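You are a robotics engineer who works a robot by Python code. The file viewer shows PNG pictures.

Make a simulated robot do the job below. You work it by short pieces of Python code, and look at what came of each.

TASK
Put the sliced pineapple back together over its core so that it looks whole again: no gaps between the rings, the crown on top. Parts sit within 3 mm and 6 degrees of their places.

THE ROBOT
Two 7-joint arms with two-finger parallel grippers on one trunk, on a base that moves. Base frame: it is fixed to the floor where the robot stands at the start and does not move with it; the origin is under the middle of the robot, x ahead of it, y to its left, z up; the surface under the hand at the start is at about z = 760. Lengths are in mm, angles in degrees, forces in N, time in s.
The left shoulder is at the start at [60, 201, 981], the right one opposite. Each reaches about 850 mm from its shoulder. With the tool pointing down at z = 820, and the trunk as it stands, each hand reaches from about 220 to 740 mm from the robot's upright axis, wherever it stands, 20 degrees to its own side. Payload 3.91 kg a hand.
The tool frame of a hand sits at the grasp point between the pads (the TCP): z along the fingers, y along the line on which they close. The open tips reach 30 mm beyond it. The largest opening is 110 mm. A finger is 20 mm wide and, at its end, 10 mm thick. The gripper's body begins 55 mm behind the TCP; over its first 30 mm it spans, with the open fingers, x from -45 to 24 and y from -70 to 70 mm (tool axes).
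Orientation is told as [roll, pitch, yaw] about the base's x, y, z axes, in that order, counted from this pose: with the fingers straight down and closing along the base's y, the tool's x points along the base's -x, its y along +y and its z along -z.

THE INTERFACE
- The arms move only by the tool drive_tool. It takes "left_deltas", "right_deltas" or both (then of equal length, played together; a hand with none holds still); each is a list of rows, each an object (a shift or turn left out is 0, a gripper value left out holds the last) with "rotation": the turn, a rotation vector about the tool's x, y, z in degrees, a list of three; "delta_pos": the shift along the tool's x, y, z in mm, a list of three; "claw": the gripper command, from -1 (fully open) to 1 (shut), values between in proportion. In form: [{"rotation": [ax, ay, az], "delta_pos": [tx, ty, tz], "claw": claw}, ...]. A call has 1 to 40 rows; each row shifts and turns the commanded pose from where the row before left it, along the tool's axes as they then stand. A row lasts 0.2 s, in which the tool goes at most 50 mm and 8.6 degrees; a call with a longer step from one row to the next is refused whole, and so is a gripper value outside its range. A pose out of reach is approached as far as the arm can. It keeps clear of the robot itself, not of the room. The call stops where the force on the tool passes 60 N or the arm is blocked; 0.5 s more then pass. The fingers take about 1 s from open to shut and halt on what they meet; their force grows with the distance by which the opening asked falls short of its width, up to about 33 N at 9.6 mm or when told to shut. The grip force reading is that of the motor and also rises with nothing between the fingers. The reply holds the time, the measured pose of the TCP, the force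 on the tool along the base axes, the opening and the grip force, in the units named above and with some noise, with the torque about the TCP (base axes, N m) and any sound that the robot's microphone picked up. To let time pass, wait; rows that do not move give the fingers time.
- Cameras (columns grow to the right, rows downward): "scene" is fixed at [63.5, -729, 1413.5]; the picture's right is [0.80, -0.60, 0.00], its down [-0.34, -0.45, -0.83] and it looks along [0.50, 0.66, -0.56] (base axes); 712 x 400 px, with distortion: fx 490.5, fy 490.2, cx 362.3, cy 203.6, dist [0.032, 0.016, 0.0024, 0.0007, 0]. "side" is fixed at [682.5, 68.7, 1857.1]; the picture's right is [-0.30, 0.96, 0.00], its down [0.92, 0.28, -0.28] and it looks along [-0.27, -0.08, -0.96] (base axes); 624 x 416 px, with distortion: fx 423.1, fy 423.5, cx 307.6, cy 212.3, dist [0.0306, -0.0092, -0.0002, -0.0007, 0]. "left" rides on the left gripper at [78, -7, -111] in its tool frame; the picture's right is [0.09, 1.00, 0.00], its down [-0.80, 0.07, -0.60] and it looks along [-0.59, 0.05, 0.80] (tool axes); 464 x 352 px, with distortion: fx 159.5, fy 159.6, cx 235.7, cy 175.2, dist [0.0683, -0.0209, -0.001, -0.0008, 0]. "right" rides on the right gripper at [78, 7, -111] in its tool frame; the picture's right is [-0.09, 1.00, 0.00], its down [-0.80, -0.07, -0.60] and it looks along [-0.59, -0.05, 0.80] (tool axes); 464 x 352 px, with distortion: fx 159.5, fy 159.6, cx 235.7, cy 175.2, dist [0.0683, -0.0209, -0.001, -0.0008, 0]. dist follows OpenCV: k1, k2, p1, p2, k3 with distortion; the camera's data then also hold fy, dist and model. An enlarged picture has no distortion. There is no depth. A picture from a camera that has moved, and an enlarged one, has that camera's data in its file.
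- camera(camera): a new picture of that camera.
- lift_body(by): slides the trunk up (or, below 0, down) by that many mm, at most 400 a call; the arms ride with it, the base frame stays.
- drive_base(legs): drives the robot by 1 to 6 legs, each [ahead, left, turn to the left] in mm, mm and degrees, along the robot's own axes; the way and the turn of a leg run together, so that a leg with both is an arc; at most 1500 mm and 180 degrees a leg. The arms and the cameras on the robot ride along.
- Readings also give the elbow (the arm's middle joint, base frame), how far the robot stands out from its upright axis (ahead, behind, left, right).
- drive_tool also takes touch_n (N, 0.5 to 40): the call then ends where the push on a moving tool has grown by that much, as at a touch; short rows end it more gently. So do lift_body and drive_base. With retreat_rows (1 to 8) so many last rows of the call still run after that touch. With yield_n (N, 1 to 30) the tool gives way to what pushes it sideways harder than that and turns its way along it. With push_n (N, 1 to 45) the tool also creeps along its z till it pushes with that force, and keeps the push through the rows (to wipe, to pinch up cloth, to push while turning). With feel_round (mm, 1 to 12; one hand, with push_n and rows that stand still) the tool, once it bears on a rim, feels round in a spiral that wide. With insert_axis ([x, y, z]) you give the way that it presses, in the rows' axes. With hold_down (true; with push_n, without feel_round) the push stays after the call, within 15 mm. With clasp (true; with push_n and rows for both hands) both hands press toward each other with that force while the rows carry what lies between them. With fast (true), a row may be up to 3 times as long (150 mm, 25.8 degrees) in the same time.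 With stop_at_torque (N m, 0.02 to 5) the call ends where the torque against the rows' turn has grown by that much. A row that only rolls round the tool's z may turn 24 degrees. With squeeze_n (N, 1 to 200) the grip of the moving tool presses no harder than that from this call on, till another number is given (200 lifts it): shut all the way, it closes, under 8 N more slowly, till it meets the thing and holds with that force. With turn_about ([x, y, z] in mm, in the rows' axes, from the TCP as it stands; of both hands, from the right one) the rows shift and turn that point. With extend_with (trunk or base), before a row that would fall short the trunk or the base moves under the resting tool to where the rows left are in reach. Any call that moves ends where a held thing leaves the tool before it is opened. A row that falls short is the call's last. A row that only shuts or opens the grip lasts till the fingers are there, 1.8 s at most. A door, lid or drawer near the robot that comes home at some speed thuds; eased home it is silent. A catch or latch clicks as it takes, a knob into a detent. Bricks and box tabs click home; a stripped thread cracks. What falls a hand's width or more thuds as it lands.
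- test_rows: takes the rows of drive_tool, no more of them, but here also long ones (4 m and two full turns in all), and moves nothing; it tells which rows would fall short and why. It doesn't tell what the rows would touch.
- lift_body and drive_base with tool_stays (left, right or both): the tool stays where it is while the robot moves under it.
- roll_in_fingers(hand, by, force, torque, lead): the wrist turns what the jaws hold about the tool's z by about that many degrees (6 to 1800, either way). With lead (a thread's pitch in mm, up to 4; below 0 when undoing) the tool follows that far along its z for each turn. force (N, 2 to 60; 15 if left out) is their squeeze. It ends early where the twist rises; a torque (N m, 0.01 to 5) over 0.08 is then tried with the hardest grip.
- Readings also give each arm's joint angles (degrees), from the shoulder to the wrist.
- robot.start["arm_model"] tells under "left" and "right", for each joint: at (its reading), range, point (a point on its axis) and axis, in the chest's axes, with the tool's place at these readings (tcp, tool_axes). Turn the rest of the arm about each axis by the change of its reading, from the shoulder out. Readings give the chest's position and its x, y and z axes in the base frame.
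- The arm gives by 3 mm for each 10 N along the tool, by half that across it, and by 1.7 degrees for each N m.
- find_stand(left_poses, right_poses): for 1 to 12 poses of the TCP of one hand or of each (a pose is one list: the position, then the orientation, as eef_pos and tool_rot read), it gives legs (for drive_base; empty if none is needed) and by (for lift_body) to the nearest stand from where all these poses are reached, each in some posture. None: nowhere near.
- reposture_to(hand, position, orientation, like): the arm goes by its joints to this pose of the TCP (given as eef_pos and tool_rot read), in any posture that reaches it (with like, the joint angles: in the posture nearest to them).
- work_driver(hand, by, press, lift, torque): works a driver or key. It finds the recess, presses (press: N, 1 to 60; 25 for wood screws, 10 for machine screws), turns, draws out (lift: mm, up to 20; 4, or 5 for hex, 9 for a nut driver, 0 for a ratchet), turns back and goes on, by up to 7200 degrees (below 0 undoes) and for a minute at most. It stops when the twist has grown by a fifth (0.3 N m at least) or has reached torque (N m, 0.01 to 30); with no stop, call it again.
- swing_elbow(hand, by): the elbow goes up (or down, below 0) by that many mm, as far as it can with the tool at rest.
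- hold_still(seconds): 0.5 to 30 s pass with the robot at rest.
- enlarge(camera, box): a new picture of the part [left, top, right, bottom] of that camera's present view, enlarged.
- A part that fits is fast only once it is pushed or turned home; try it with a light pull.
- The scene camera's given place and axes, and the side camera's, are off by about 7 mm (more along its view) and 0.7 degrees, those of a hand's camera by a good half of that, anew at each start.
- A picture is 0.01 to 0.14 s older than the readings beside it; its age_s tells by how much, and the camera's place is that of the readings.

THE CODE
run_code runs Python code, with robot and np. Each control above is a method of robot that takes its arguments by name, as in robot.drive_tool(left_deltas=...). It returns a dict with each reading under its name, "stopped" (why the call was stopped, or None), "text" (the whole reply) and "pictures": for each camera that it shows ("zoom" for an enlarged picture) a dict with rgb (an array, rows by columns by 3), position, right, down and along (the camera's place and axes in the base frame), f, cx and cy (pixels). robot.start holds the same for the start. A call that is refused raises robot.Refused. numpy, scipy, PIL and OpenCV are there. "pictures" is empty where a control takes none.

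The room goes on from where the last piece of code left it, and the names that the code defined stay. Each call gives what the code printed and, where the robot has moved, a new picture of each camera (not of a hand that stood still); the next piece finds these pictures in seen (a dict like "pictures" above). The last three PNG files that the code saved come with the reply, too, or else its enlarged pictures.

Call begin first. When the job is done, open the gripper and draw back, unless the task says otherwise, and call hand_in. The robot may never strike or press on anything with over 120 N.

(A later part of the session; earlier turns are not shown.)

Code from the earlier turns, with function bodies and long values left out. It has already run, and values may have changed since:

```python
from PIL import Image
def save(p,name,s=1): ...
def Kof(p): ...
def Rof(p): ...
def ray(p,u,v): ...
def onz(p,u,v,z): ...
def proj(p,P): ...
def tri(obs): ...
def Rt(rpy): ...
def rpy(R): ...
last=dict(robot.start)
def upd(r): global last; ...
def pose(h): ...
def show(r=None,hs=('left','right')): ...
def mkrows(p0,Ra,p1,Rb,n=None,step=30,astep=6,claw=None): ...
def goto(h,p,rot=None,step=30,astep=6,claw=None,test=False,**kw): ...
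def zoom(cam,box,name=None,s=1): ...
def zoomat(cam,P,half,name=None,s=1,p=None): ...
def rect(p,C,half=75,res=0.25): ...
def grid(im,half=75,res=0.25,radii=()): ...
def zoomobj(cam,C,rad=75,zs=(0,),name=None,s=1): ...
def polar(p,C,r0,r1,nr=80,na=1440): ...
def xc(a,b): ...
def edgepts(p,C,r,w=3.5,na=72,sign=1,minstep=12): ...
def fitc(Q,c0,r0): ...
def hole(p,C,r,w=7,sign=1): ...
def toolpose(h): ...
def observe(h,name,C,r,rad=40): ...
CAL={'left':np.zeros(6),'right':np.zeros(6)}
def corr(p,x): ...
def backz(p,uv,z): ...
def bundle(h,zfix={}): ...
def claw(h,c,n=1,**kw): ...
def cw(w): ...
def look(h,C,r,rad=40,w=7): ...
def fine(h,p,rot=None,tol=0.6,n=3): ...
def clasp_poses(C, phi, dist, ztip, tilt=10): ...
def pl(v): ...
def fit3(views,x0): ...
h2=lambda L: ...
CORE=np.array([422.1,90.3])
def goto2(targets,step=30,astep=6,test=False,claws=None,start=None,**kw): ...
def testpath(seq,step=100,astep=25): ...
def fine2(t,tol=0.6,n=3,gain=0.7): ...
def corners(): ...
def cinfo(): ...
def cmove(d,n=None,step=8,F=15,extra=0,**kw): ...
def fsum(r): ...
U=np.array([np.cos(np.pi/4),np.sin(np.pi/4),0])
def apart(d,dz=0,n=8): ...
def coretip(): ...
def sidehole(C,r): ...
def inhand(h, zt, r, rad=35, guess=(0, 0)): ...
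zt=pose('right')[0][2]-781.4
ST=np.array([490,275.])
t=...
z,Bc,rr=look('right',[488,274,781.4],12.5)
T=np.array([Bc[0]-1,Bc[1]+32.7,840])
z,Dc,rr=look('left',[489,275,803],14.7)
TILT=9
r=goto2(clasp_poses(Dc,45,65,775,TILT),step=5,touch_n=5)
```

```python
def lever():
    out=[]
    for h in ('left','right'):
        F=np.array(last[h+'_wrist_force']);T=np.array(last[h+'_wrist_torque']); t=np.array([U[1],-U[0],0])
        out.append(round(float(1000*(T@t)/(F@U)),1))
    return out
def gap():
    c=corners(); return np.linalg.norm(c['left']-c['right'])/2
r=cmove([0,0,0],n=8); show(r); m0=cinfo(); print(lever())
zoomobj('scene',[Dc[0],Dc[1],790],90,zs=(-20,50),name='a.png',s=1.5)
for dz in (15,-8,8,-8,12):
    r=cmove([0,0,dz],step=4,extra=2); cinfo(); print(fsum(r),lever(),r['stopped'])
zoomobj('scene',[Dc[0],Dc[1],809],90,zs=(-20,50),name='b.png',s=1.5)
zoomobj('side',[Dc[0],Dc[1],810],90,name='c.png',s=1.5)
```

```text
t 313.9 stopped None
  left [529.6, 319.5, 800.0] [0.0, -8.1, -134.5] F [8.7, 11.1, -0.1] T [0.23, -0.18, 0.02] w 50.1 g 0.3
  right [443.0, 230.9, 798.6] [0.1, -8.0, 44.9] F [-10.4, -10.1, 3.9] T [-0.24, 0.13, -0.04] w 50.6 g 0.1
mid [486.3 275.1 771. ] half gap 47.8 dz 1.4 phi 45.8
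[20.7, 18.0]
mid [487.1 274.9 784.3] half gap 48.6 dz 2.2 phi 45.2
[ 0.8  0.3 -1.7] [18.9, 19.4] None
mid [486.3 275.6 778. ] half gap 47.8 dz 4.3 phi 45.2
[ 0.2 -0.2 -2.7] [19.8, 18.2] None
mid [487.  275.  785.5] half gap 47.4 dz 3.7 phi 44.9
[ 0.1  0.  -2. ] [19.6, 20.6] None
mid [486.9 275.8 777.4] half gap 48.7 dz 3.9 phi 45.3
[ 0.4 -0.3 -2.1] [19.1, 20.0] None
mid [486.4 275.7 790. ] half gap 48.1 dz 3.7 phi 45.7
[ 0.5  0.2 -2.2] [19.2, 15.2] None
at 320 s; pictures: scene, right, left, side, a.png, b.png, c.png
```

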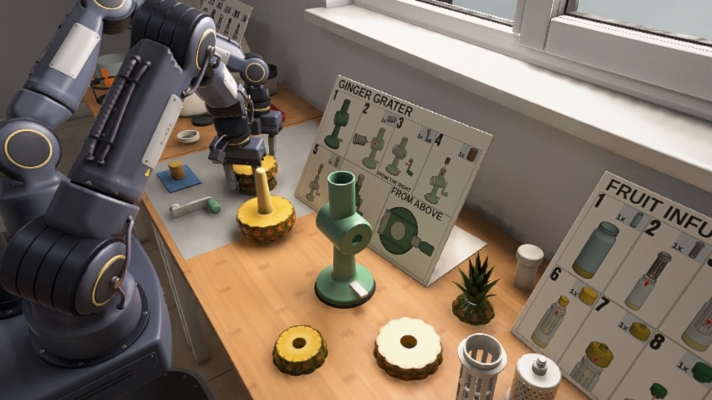

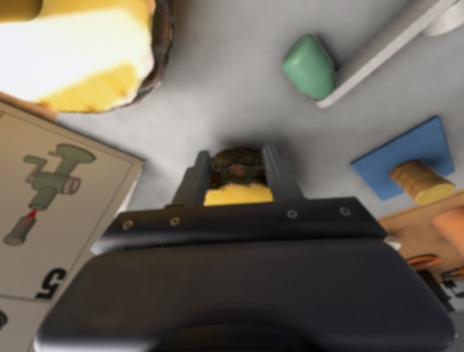

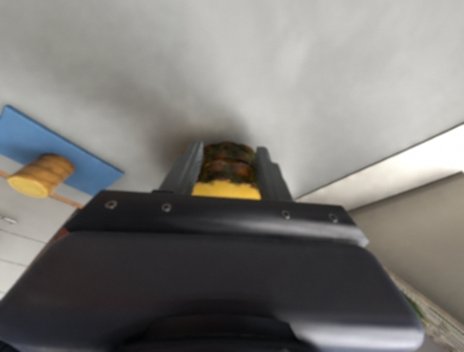

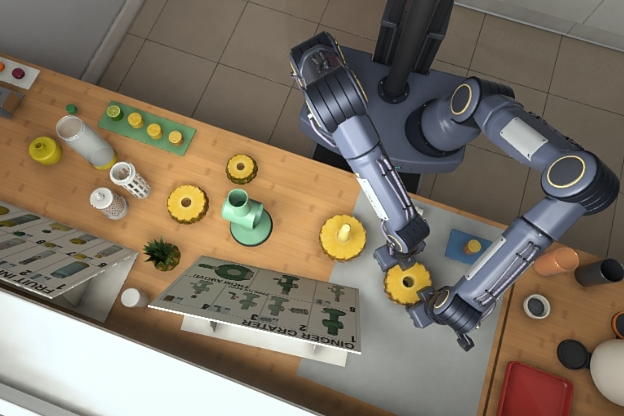

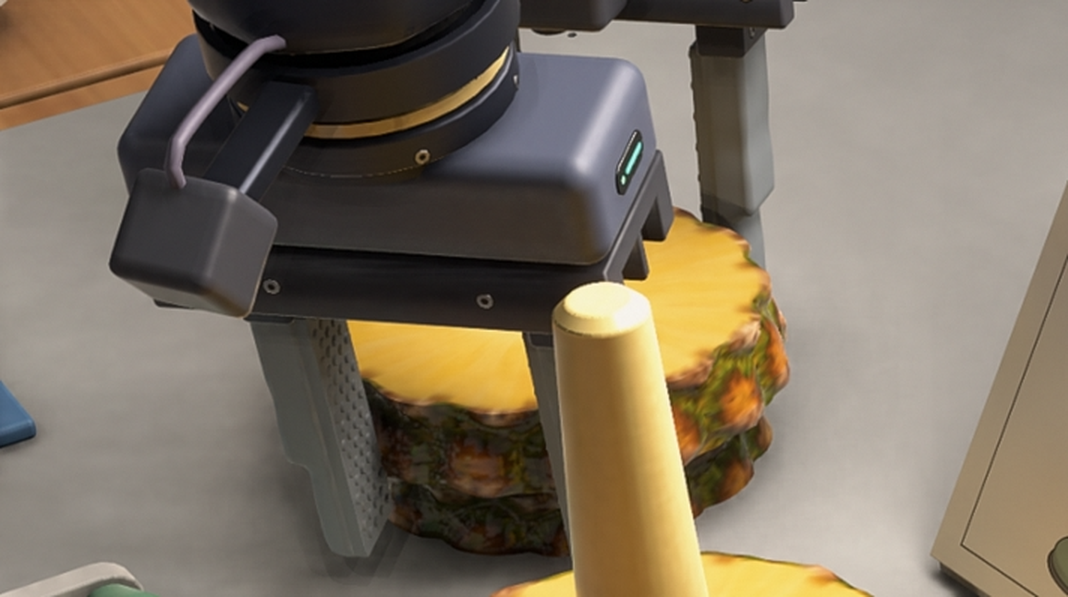

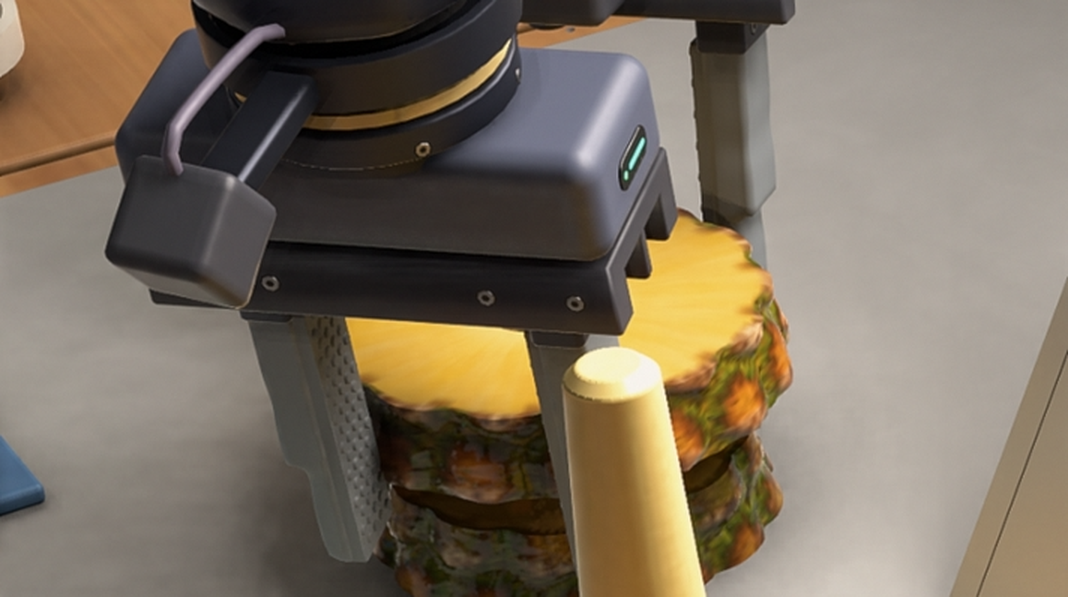

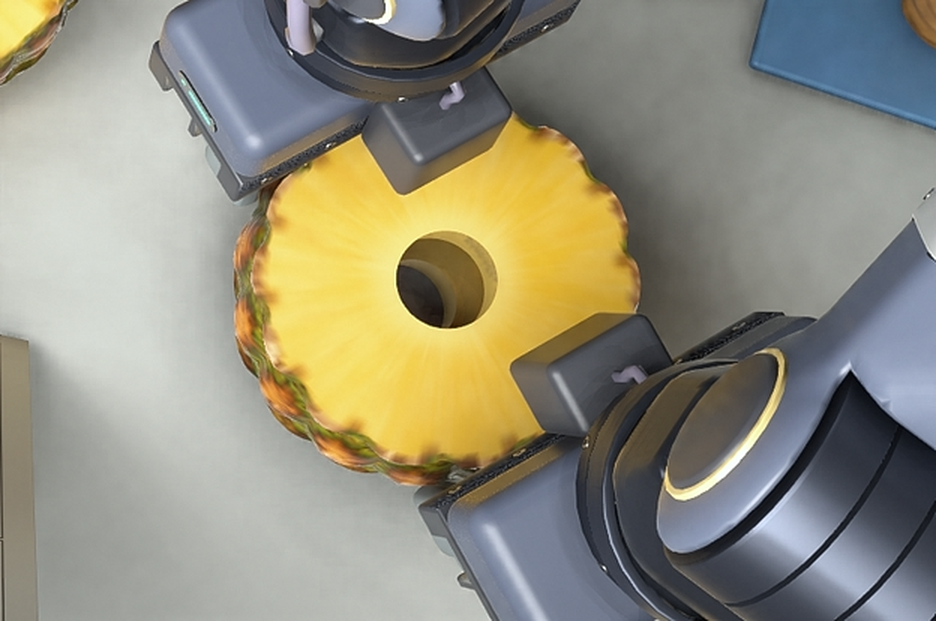

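```python
def okhold(r): return (not r['stopped']) and 45<gap()<51 and np.mean(lever())<24
good=True
for i in range(5):
    r=cmove([0,0,27.6],step=5,extra=2); m=cinfo(); print(fsum(r),lever(),r['stopped'])
    if not okhold(r): good=False; break
if good:
    for k in (3,2,1):
        r=cmove([(CORE[0]+0.8-m[0])/k,(CORE[1]+0.5-m[1])/k,0],step=6,extra=2); m=cinfo(); print(fsum(r),lever(),r['stopped'])
        if not okhold(r): good=False; break
za=zoomobj('scene',[m[0],m[1],930],90,zs=(-60,50),name='a.png',s=1.5)
zb=zoomobj('side',[m[0],m[1],940],70,name='b.png',s=1.5)
```

```text
mid [486.5 275.4 817.6] half gap 48.2 dz 3.0 phi 45.0
[-0.7 -0.3 -2. ] [18.4, 18.1] None
mid [488.1 275.6 843.9] half gap 48.1 dz 3.0 phi 44.9
[-0.3 -0.3 -1.3] [19.4, 20.2] None
mid [487.2 275.2 871.5] half gap 47.9 dz 1.8 phi 46.4
[-0.6  0.4 -2.2] [20.5, 16.9] None
mid [486.7 276.  898.9] half gap 47.6 dz 1.6 phi 45.4
[ 0.1  0.5 -1.9] [16.7, 17.5] None
mid [487.1 275.3 925.6] half gap 48.3 dz 1.4 phi 46.6
[ 0.5 -0.4 -2.1] [19.2, 18.8] None
mid [465.4 214.1 926.8] half gap 48.3 dz 3.5 phi 43.7
[-0.4 -0.6 -2. ] [18.2, 17.1] None
mid [444.3 150.1 926.4] half gap 47.6 dz 2.9 phi 46.1
[-0.5 -0.3 -2. ] [18.1, 19.8] None
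mid [424.1  92.  925.7] half gap 47.2 dz 2.9 phi 45.7
[ 0.4 -0.2 -1.6] [20.6, 20.6] None
at 338 s; pictures: scene, right, left, side, a.png, b.png
```

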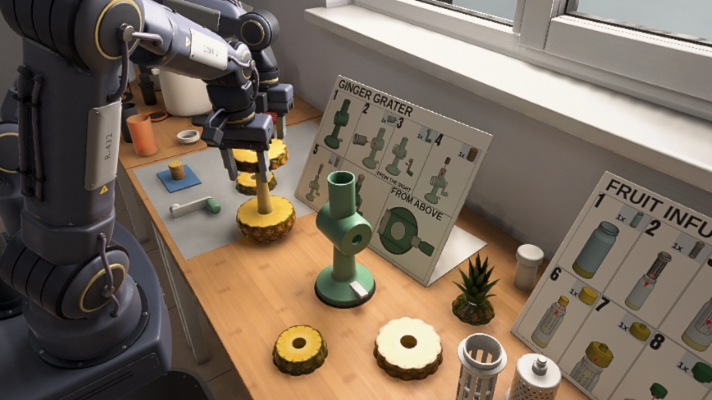

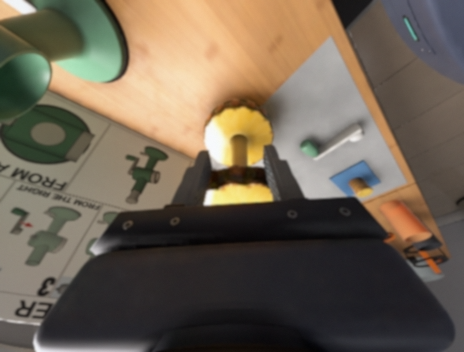

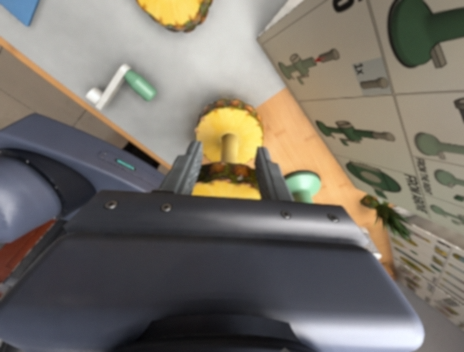

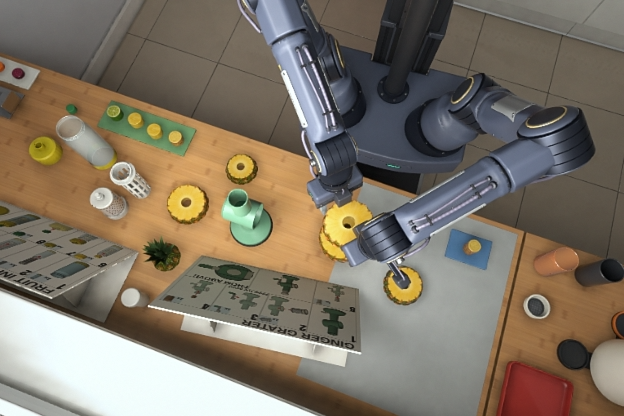

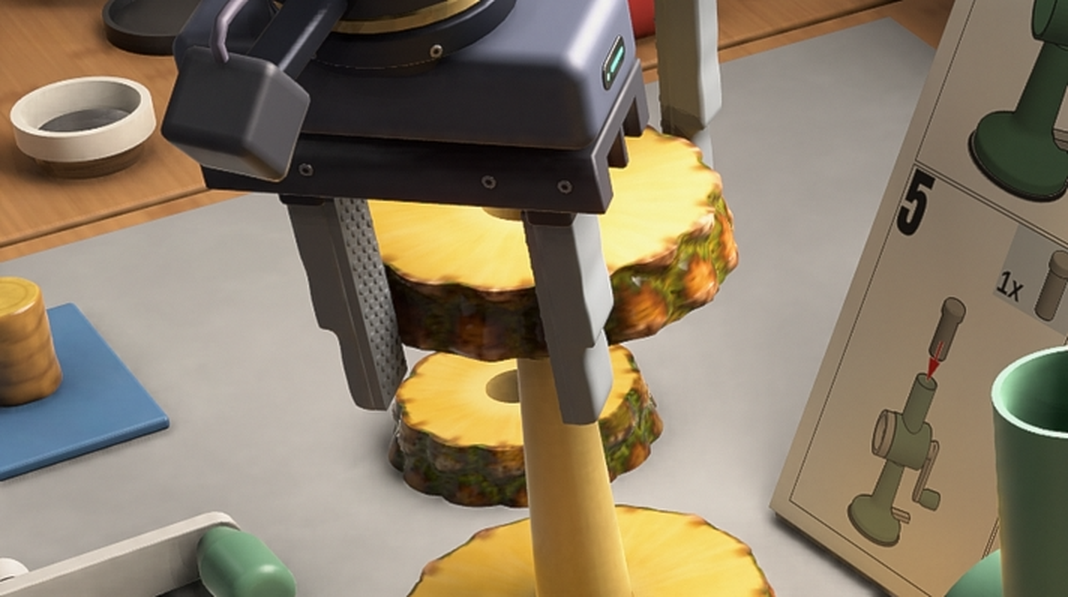

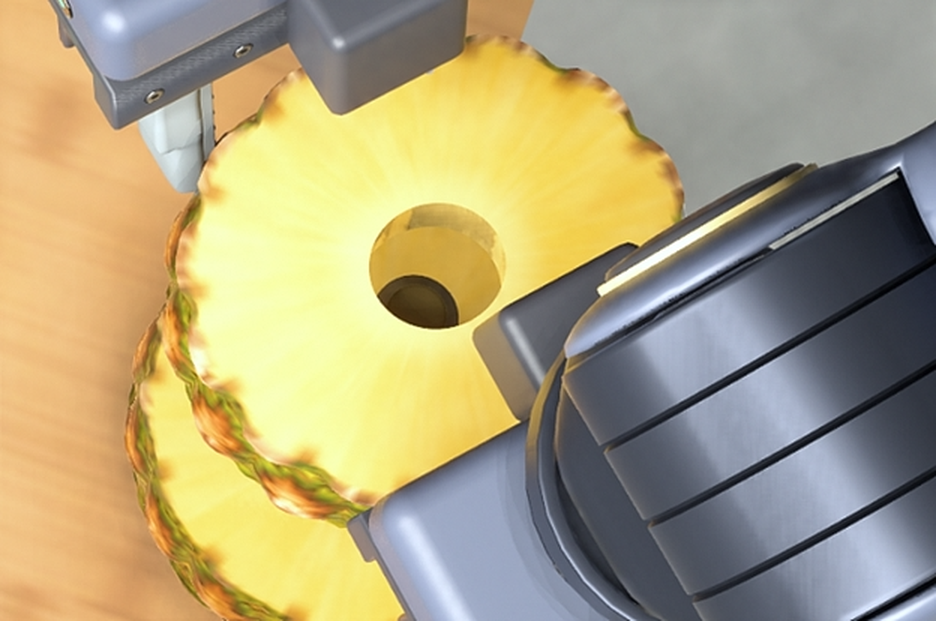

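```python
a=onz(zb,437/1.5,265/1.5,959); b=onz(zb,416/1.5,313/1.5,912); print(a,b)
r=cmove([-1.5,-1.0,-46],step=4,extra=3); m=cinfo(); print(fsum(r),lever(),r['stopped'])
zb=zoomobj('side',[CORE[0],CORE[1],900],50,name='b.png',s=1.5)
za=zoomobj('scene',[CORE[0],CORE[1],880],90,zs=(-60,50),name='a.png',s=1.5)
```

```text
[423.4  83.  959. ] [422.   82.3 912. ]
mid [422.7  91.1 880.9] half gap 47.5 dz 5.4 phi 45.3
[-0.  -0.2 -1.3] [16.2, 19.0] None
at 341 s; pictures: scene, right, left, side, b.png, a.png
```

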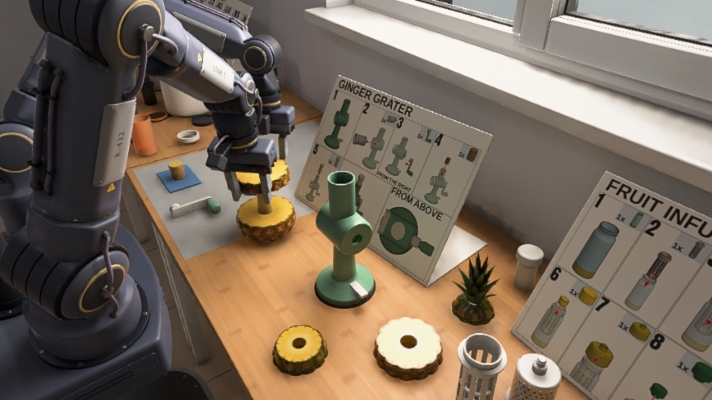

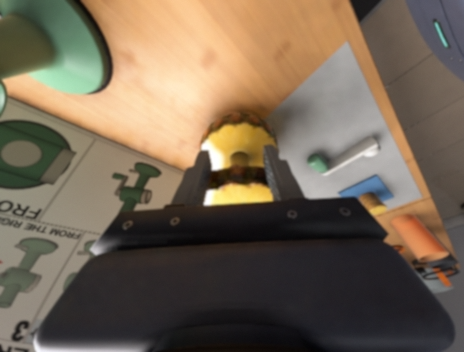

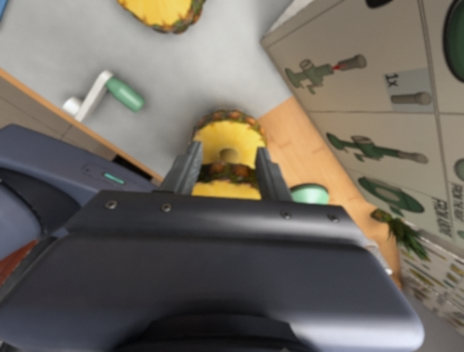

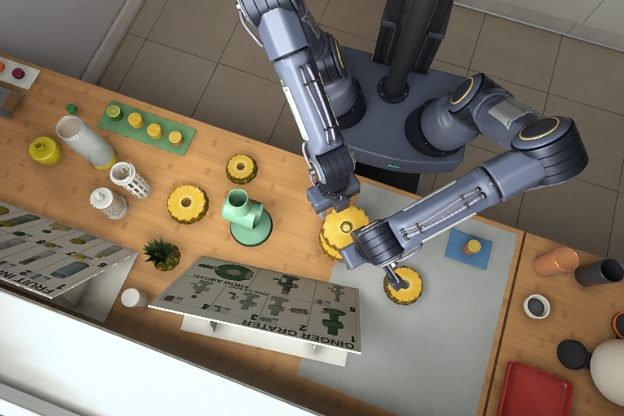

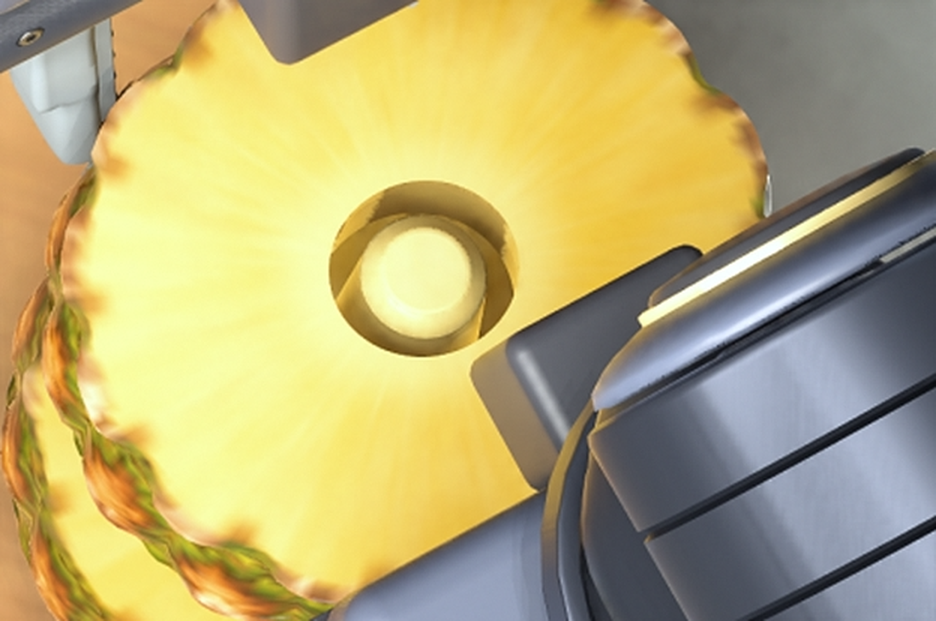

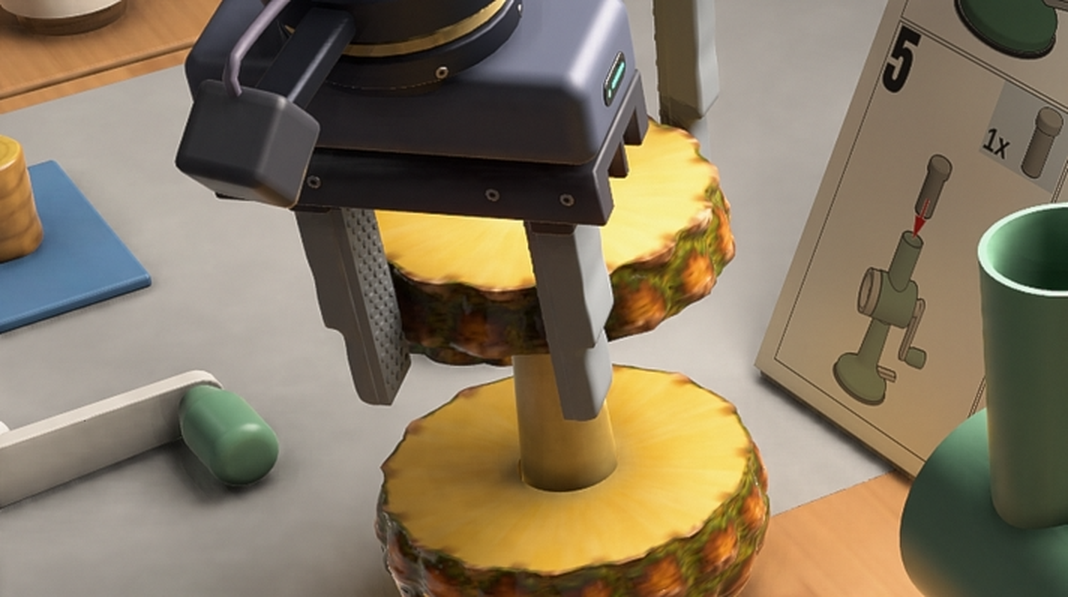

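```python
r=cmove([0,0,-56],step=5,extra=3); m=cinfo(); print(r['stopped'],fsum(r))
for i in range(12):
    r=cmove([0,0,-2],n=1,extra=3); m=cinfo(); f=fsum(r); print(r['stopped'],f)
    if f[2]>-0.5 or r['stopped'] or m[2]<804: break
za=zoomobj('scene',[CORE[0],CORE[1],820],80,zs=(-40,50),name='a.png',s=1.5)
```

```text
mid [422.5  89.9 824.4] half gap 47.3 dz 2.6 phi 45.2
None [ 0.1  0.3 -2.2]
mid [421.9  89.9 823.6] half gap 47.8 dz 3.9 phi 45.3
None [-0.1 -0.2 -2.5]
mid [422.1  89.3 820.4] half gap 47.5 dz 2.7 phi 45.5
None [-0.3  0.3 -2.3]
mid [422.   91.1 818.6] half gap 48.5 dz 5.8 phi 45.9
None [ 0.1  0.  -1.9]
mid [422.4  90.4 816.1] half gap 47.3 dz 5.8 phi 44.8
None [ 0.4  0.2 -2.1]
mid [421.6  90.3 815. ] half gap 47.7 dz 4.6 phi 45.3
None [ 0.  -0.  -0.1]
at 349 s; pictures: scene, right, left, side, a.png
```

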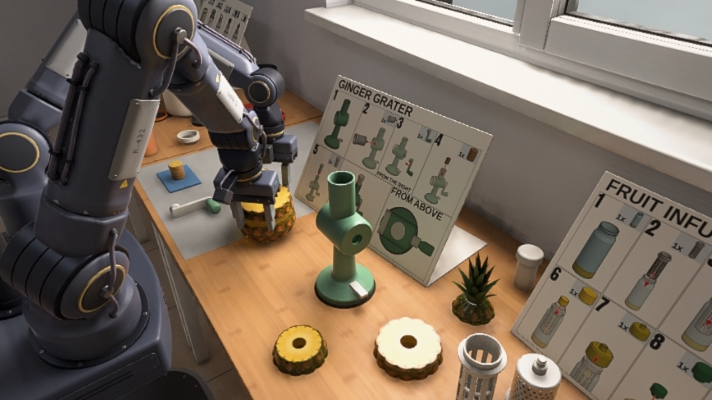

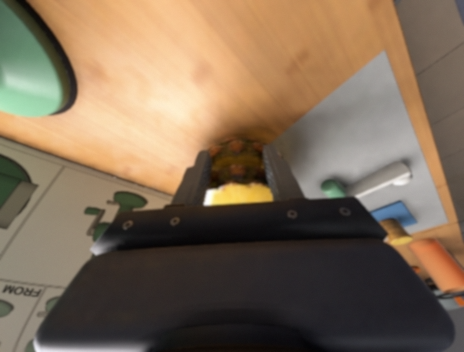

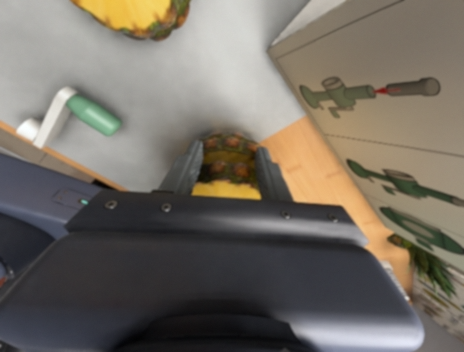

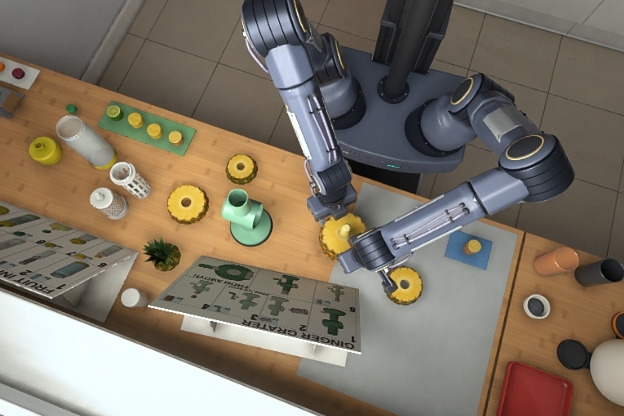

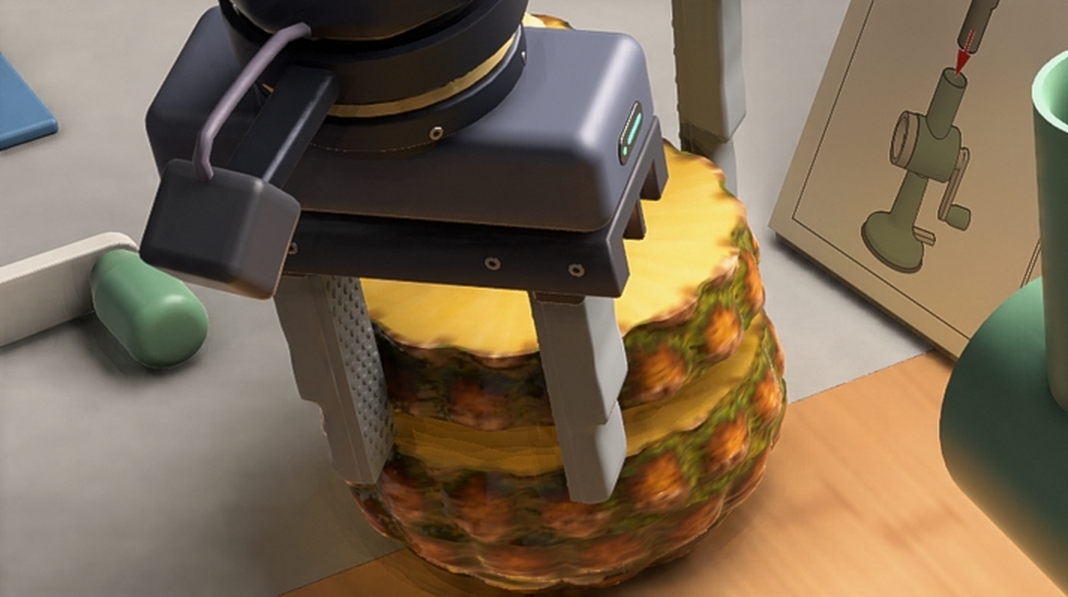

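```python
def extra(r): return [l for l in r['text'].split('\n') if not l.startswith(('left','right','chest','robot','trunk','stands','time'))]
r=apart(11,0,24); show(r); cinfo(); print(extra(r))
r=apart(12,3,4); show(r); cinfo(); print(extra(r))
r=goto2(clasp_poses(CORE,45,80,950,TILT),step=20); show(r)
r=goto2({'left':(np.array([500,330,980.]),Rt([0,-10,-135])),'right':(np.array([330,-100,1080.]),Rt([0,0,0]))},claws=-1); show(r)
za=zoomobj('scene',[CORE[0],CORE[1],820],80,zs=(-50,80),name='a.png',s=1.5)
zb=zoomobj('side',[CORE[0],CORE[1],830],80,name='b.png',s=1.5)
```

```text
t 355.4 stopped None
  left [468.6, 138.7, 844.7] [-0.1, -8.9, -134.8] F [-0.4, -0.2, 0.2] T [0.01, 0.0, -0.04] w 50.1 g 0.1
  right [373.4, 42.2, 842.0] [0.2, -9.0, 45.1] F [0.8, 0.1, -0.2] T [-0.05, -0.01, 0.01] w 50.3 g 0.1
mid [421.   90.5 815.3] half gap 53.2 dz 2.7 phi 45.4
[]
t 356.6 stopped None
  left [478.8, 146.2, 847.9] [-0.3, -9.1, -134.6] F [-0.1, -0.2, -0.1] T [0.01, 0.0, 0.01] w 50.1 g 0.1
  right [367.1, 34.7, 845.6] [0.2, -9.0, 45.1] F [-0.4, 1.1, 0.1] T [0.02, 0.03, -0.03] w 50.3 g 0.0
mid [422.9  90.5 818.7] half gap 64.3 dz 2.3 phi 44.9
[]
t 358.5 stopped None
  left [487.8, 157.8, 979.1] [0.3, -9.0, -135.3] F [0.1, 0.1, -0.1] T [-0.03, 0.03, -0.05] w 50.1 g 0.1
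  right [353.0, 24.6, 977.0] [0.3, -9.0, 45.1] F [-0.1, -1.4, 0.0] T [-0.01, -0.02, -0.01] w 50.3 g 0.0
t 360.6 stopped None
  left [500.5, 331.7, 976.6] [0.0, -9.9, -134.7] F [-0.1, 0.9, -0.4] T [0.0, 0.02, -0.01] w 110.0 g 0.1
  right [330.7, -99.2, 1084.0] [-0.5, 0.0, 0.0] F [0.4, -0.2, 0.0] T [0.01, 0.02, 0.03] w 109.7 g 0.2
at 361 s; pictures: scene, right, left, side, a.png, b.png
```

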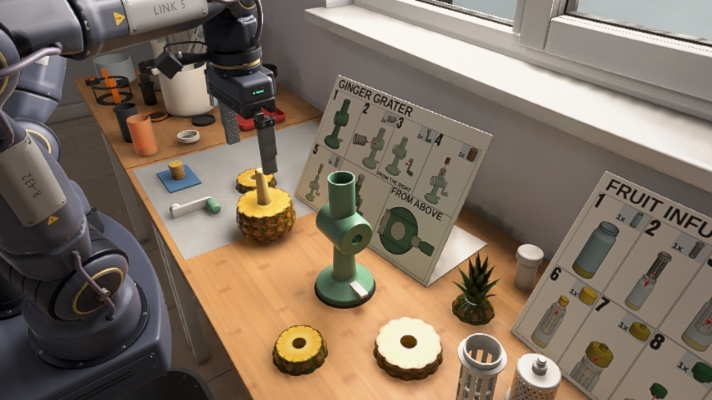

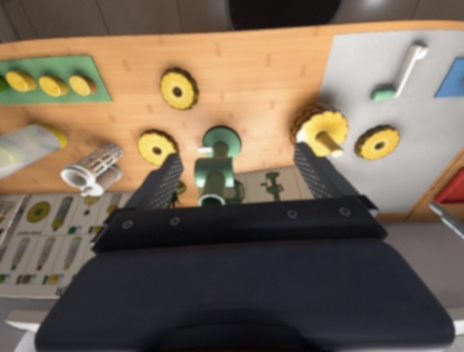

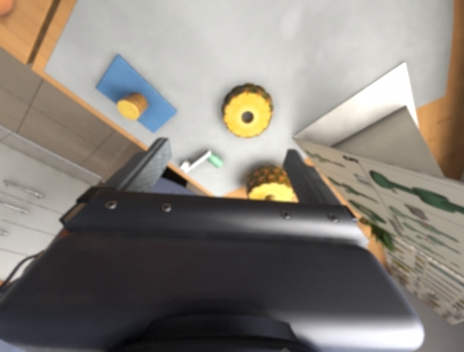

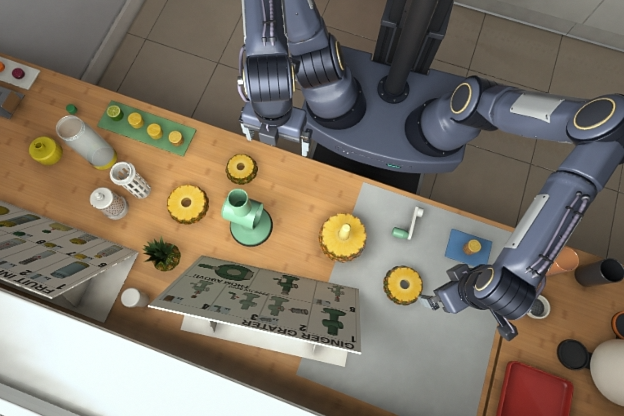

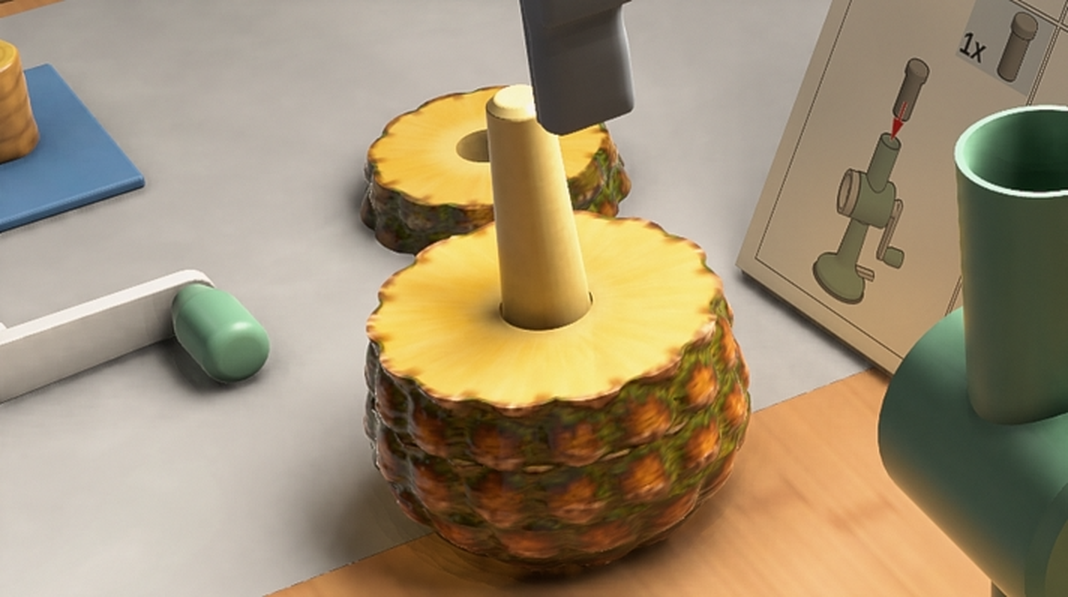

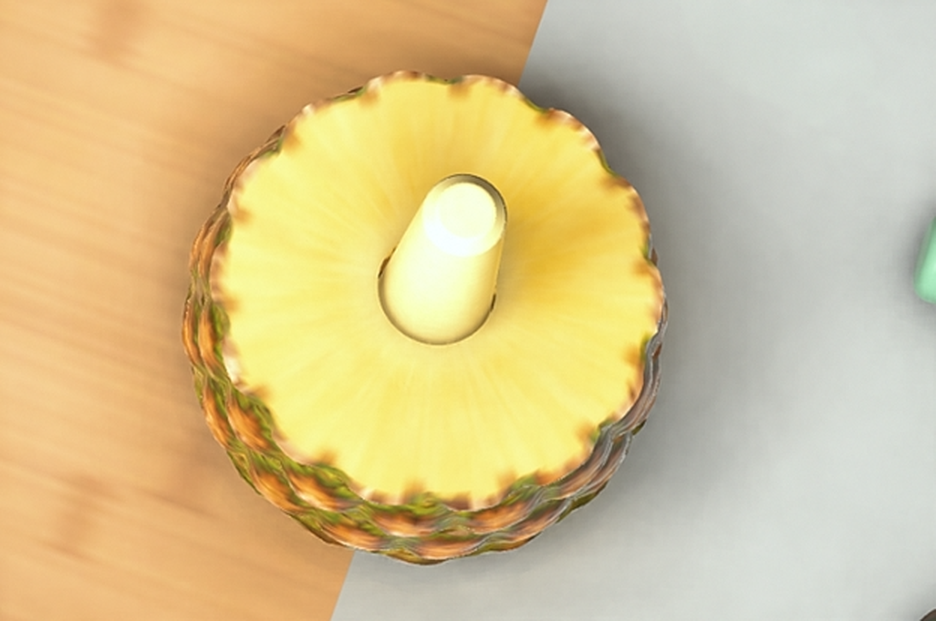

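```python
r=goto('left',[400,450,1040],[0,0,0],astep=8); show(r,['left'])
r=upd(robot.drive_base(legs=[[0,-110,0]])); show(r); print(last['robot x, y, heading'])
r=goto('right',[400,-335,1060],[0,0,0]); 
r=goto('right',[450,-335,950],[0,0,0]); toolpose('right'); show(None,['right'])
z,Cc,rr=look('right',[452,-335,781.4],13.6,rad=75)
Image.fromarray(grid(rect(z,Cc),radii=(rr,50,55))).save('a.png')
z=zoomobj('right',[603,-340,790],80,zs=(-30,80),name='b.png',s=2); CR1=corr(z,CAL['right'])
```

```text
t 364.5 stopped None
  left [401.7, 450.1, 1041.4] [0.2, 0.0, -0.2] F [0.0, -0.2, 0.6] T [0.0, 0.02, 0.01] w 110.0 g 0.1
t 366.0 stopped None
  left [401.8, 341.5, 1042.0] [-0.1, 0.1, -0.4] F [-0.3, 0.5, 0.7] T [-0.03, -0.01, 0.01] w 110.0 g 0.0
  right [329.8, -207.1, 1083.9] [-0.3, -0.2, -0.2] F [0.0, 0.4, -1.1] T [-0.02, 0.0, 0.0] w 109.7 g 0.0
[2.4, 1.0, -0.0]
t 369.5 stopped None
  right [452.6, -333.6, 947.1] [0.2, 0.0, 0.4] F [0.6, -0.5, 0.7] T [0.01, 0.01, -0.04] w 109.7 g 0.1
c [ 446.9 -339.4  781.4] r 13.52 n 72
at 369 s; pictures: scene, right, left, side, a.png, b.png
```

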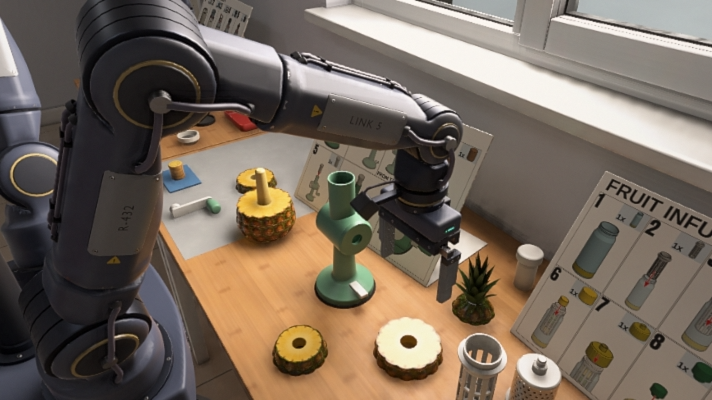

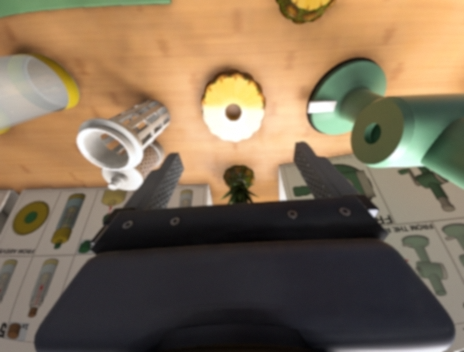

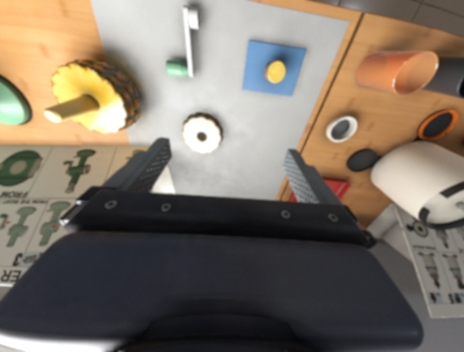

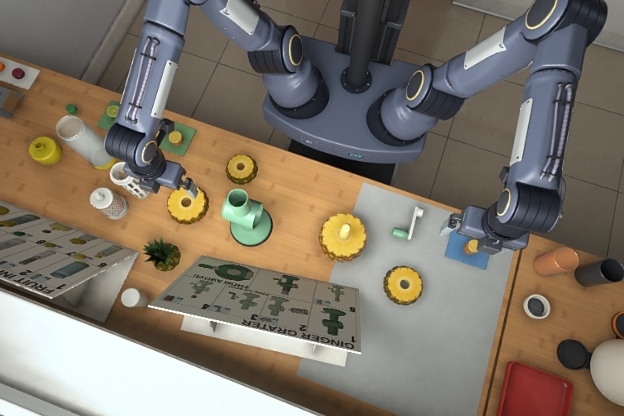

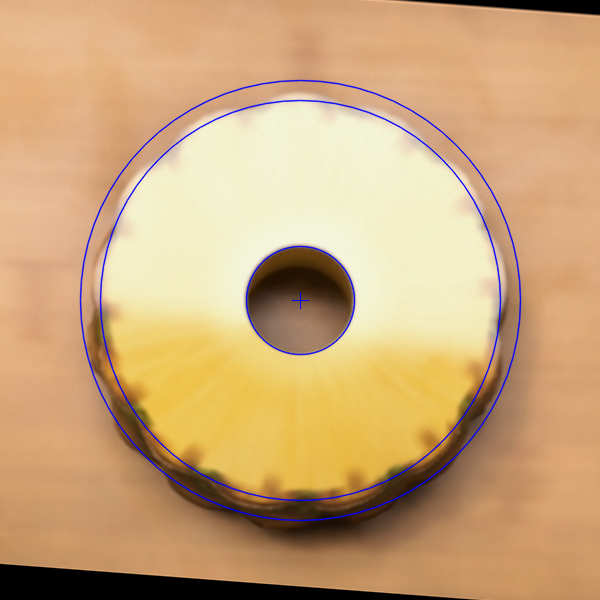

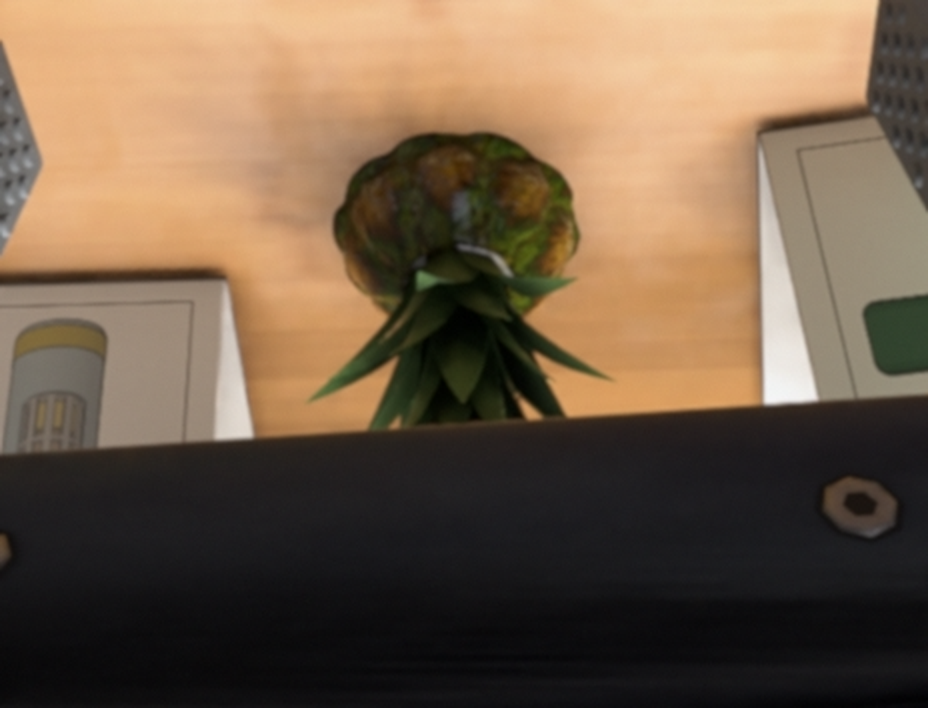

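```python
r=goto('right',[Cc[0],Cc[1],830],[0,0,0],step=15); fine('right',[Cc[0],Cc[1],828],[0,0,0]); show(None,['right'])
z,Cc2,rr=look('right',Cc,13.6,rad=75); save(z,'a.png',2)
G=(Cc+Cc2)/2
if np.linalg.norm(Cc2-Cc)<3:
    r=goto('right',[G[0],G[1],808],[0,0,0],step=4,touch_n=4); fine('right',[G[0],G[1],808],[0,0,0]); show(None,['right'])
    r=goto('right',[G[0],G[1],794],[0,0,0],step=1.5,touch_n=3); r2=upd(robot.hold_still(seconds=0.5)); show(r,['right'])
    z,Cc3,rr=look('right',G,13.6,rad=75); save(z,'b.png',2)
```

```text
t 374.4 stopped None
  right [446.6, -338.8, 828.4] [0.0, 0.0, -0.3] F [0.5, 0.0, 0.3] T [0.05, -0.03, -0.03] w 109.7 g 0.0
c [ 448.3 -337.6  781.4] r 13.55 n 72
t 377.5 stopped None
  right [447.2, -338.5, 807.6] [0.0, 0.1, 0.2] F [0.4, 0.0, -0.2] T [0.01, -0.02, 0.0] w 109.7 g 0.1
t 380.3 stopped stopped in row 10 (right hand): the force on the tool changed by as much as was asked; the commanded pose now lies on the row's line, as far along as the tool got
  right [448.5, -340.7, 793.5] [0.0, 0.1, 0.2] F [0.5, 0.0, 0.4] T [0.01, 0.01, 0.0] w 109.7 g 0.0
c [ 448.8 -338.7  781.4] r 13.52 n 72
at 381 s; pictures: scene, right, side, a.png, b.png
```

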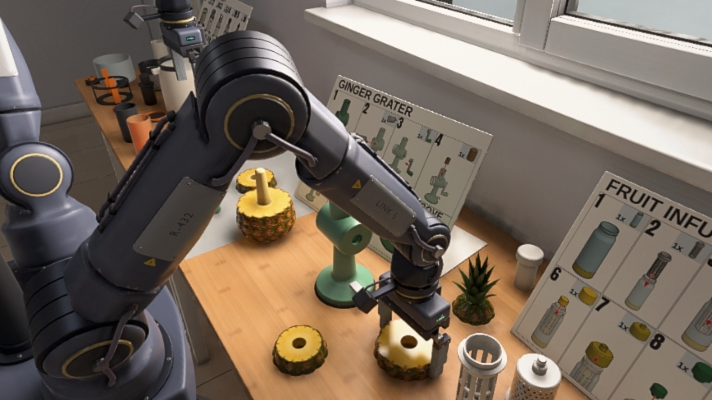

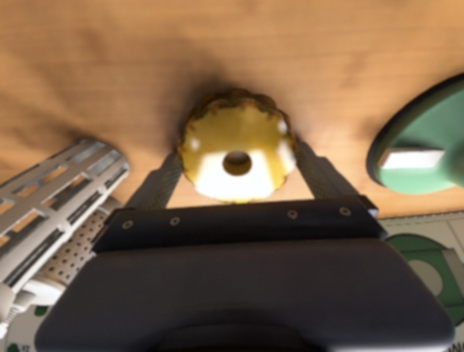

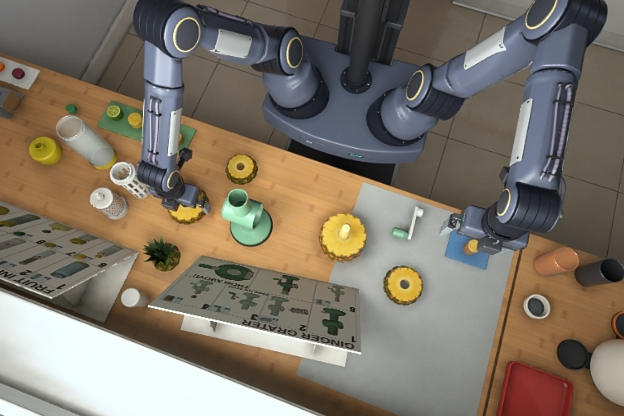

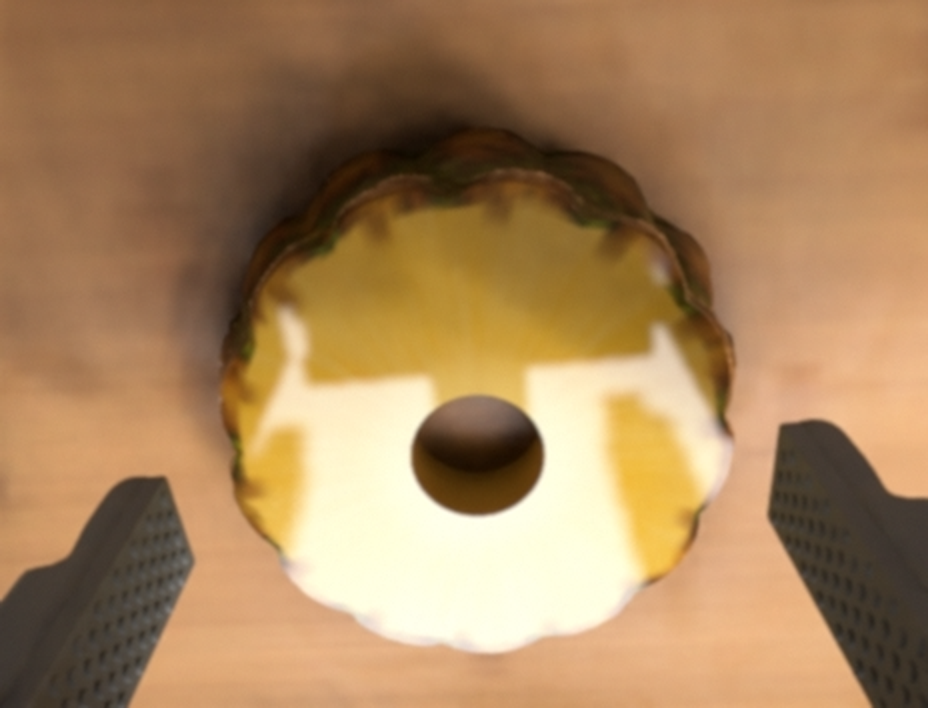

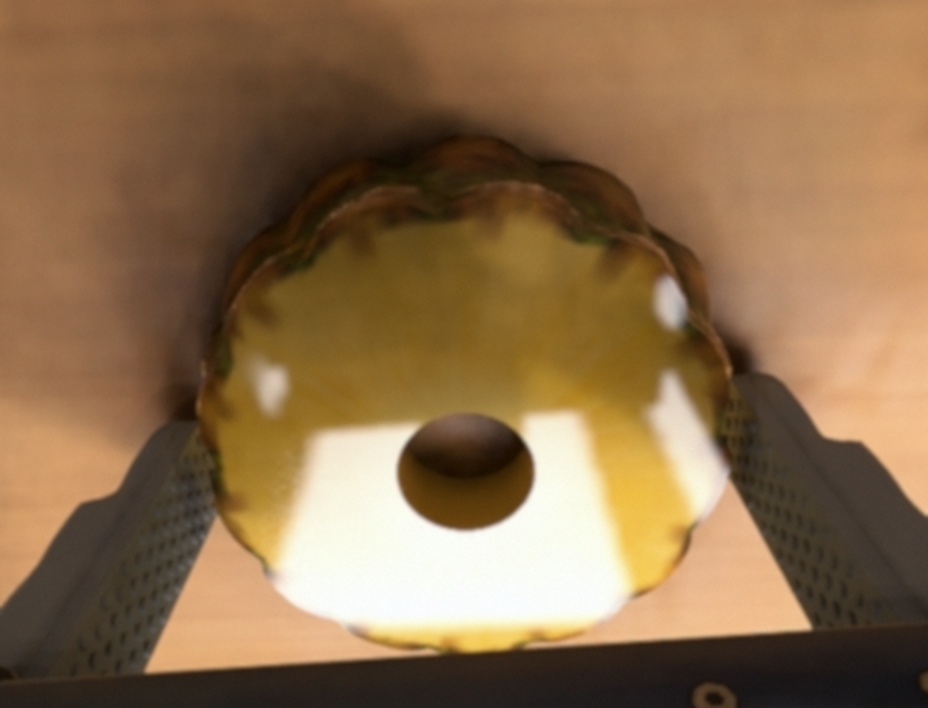

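```python
goto('right',pose('right')[0]+[0,1.2,0],[0,0,0])
r=claw('right',1,squeeze_n=22); r=upd(robot.hold_still(seconds=0.6)); show(r,['right'])
P0=pose('right')[0]; zt=P0[2]-781.4
z,t0,rr=inhand('right',zt,13.6)
r=goto('right',P0+[0,0,15],[0,0,0],step=4); r=upd(robot.hold_still(seconds=1.5)); show(r,['right'])
z,t1,rr=inhand('right',zt,13.6,70); save(z,'a.png',2)
```

```text
t 383.2 stopped None
  right [448.2, -338.2, 795.3] [0.0, -0.3, -0.2] F [-0.1, -0.2, -0.7] T [-0.04, 0.03, 0.04] w 100.6 g 18.0
in hand [ 2.3 -0.7 13.9] r 12.98 n 66
t 385.9 stopped None
  right [447.7, -338.8, 811.3] [0.0, -0.3, -0.2] F [-0.1, -0.2, -1.6] T [-0.02, 0.01, -0.02] w 100.6 g 18.6
in hand [ 0.5  2.6 13.9] r 13.05 n 59
at 386 s; pictures: scene, right, side, a.png
```

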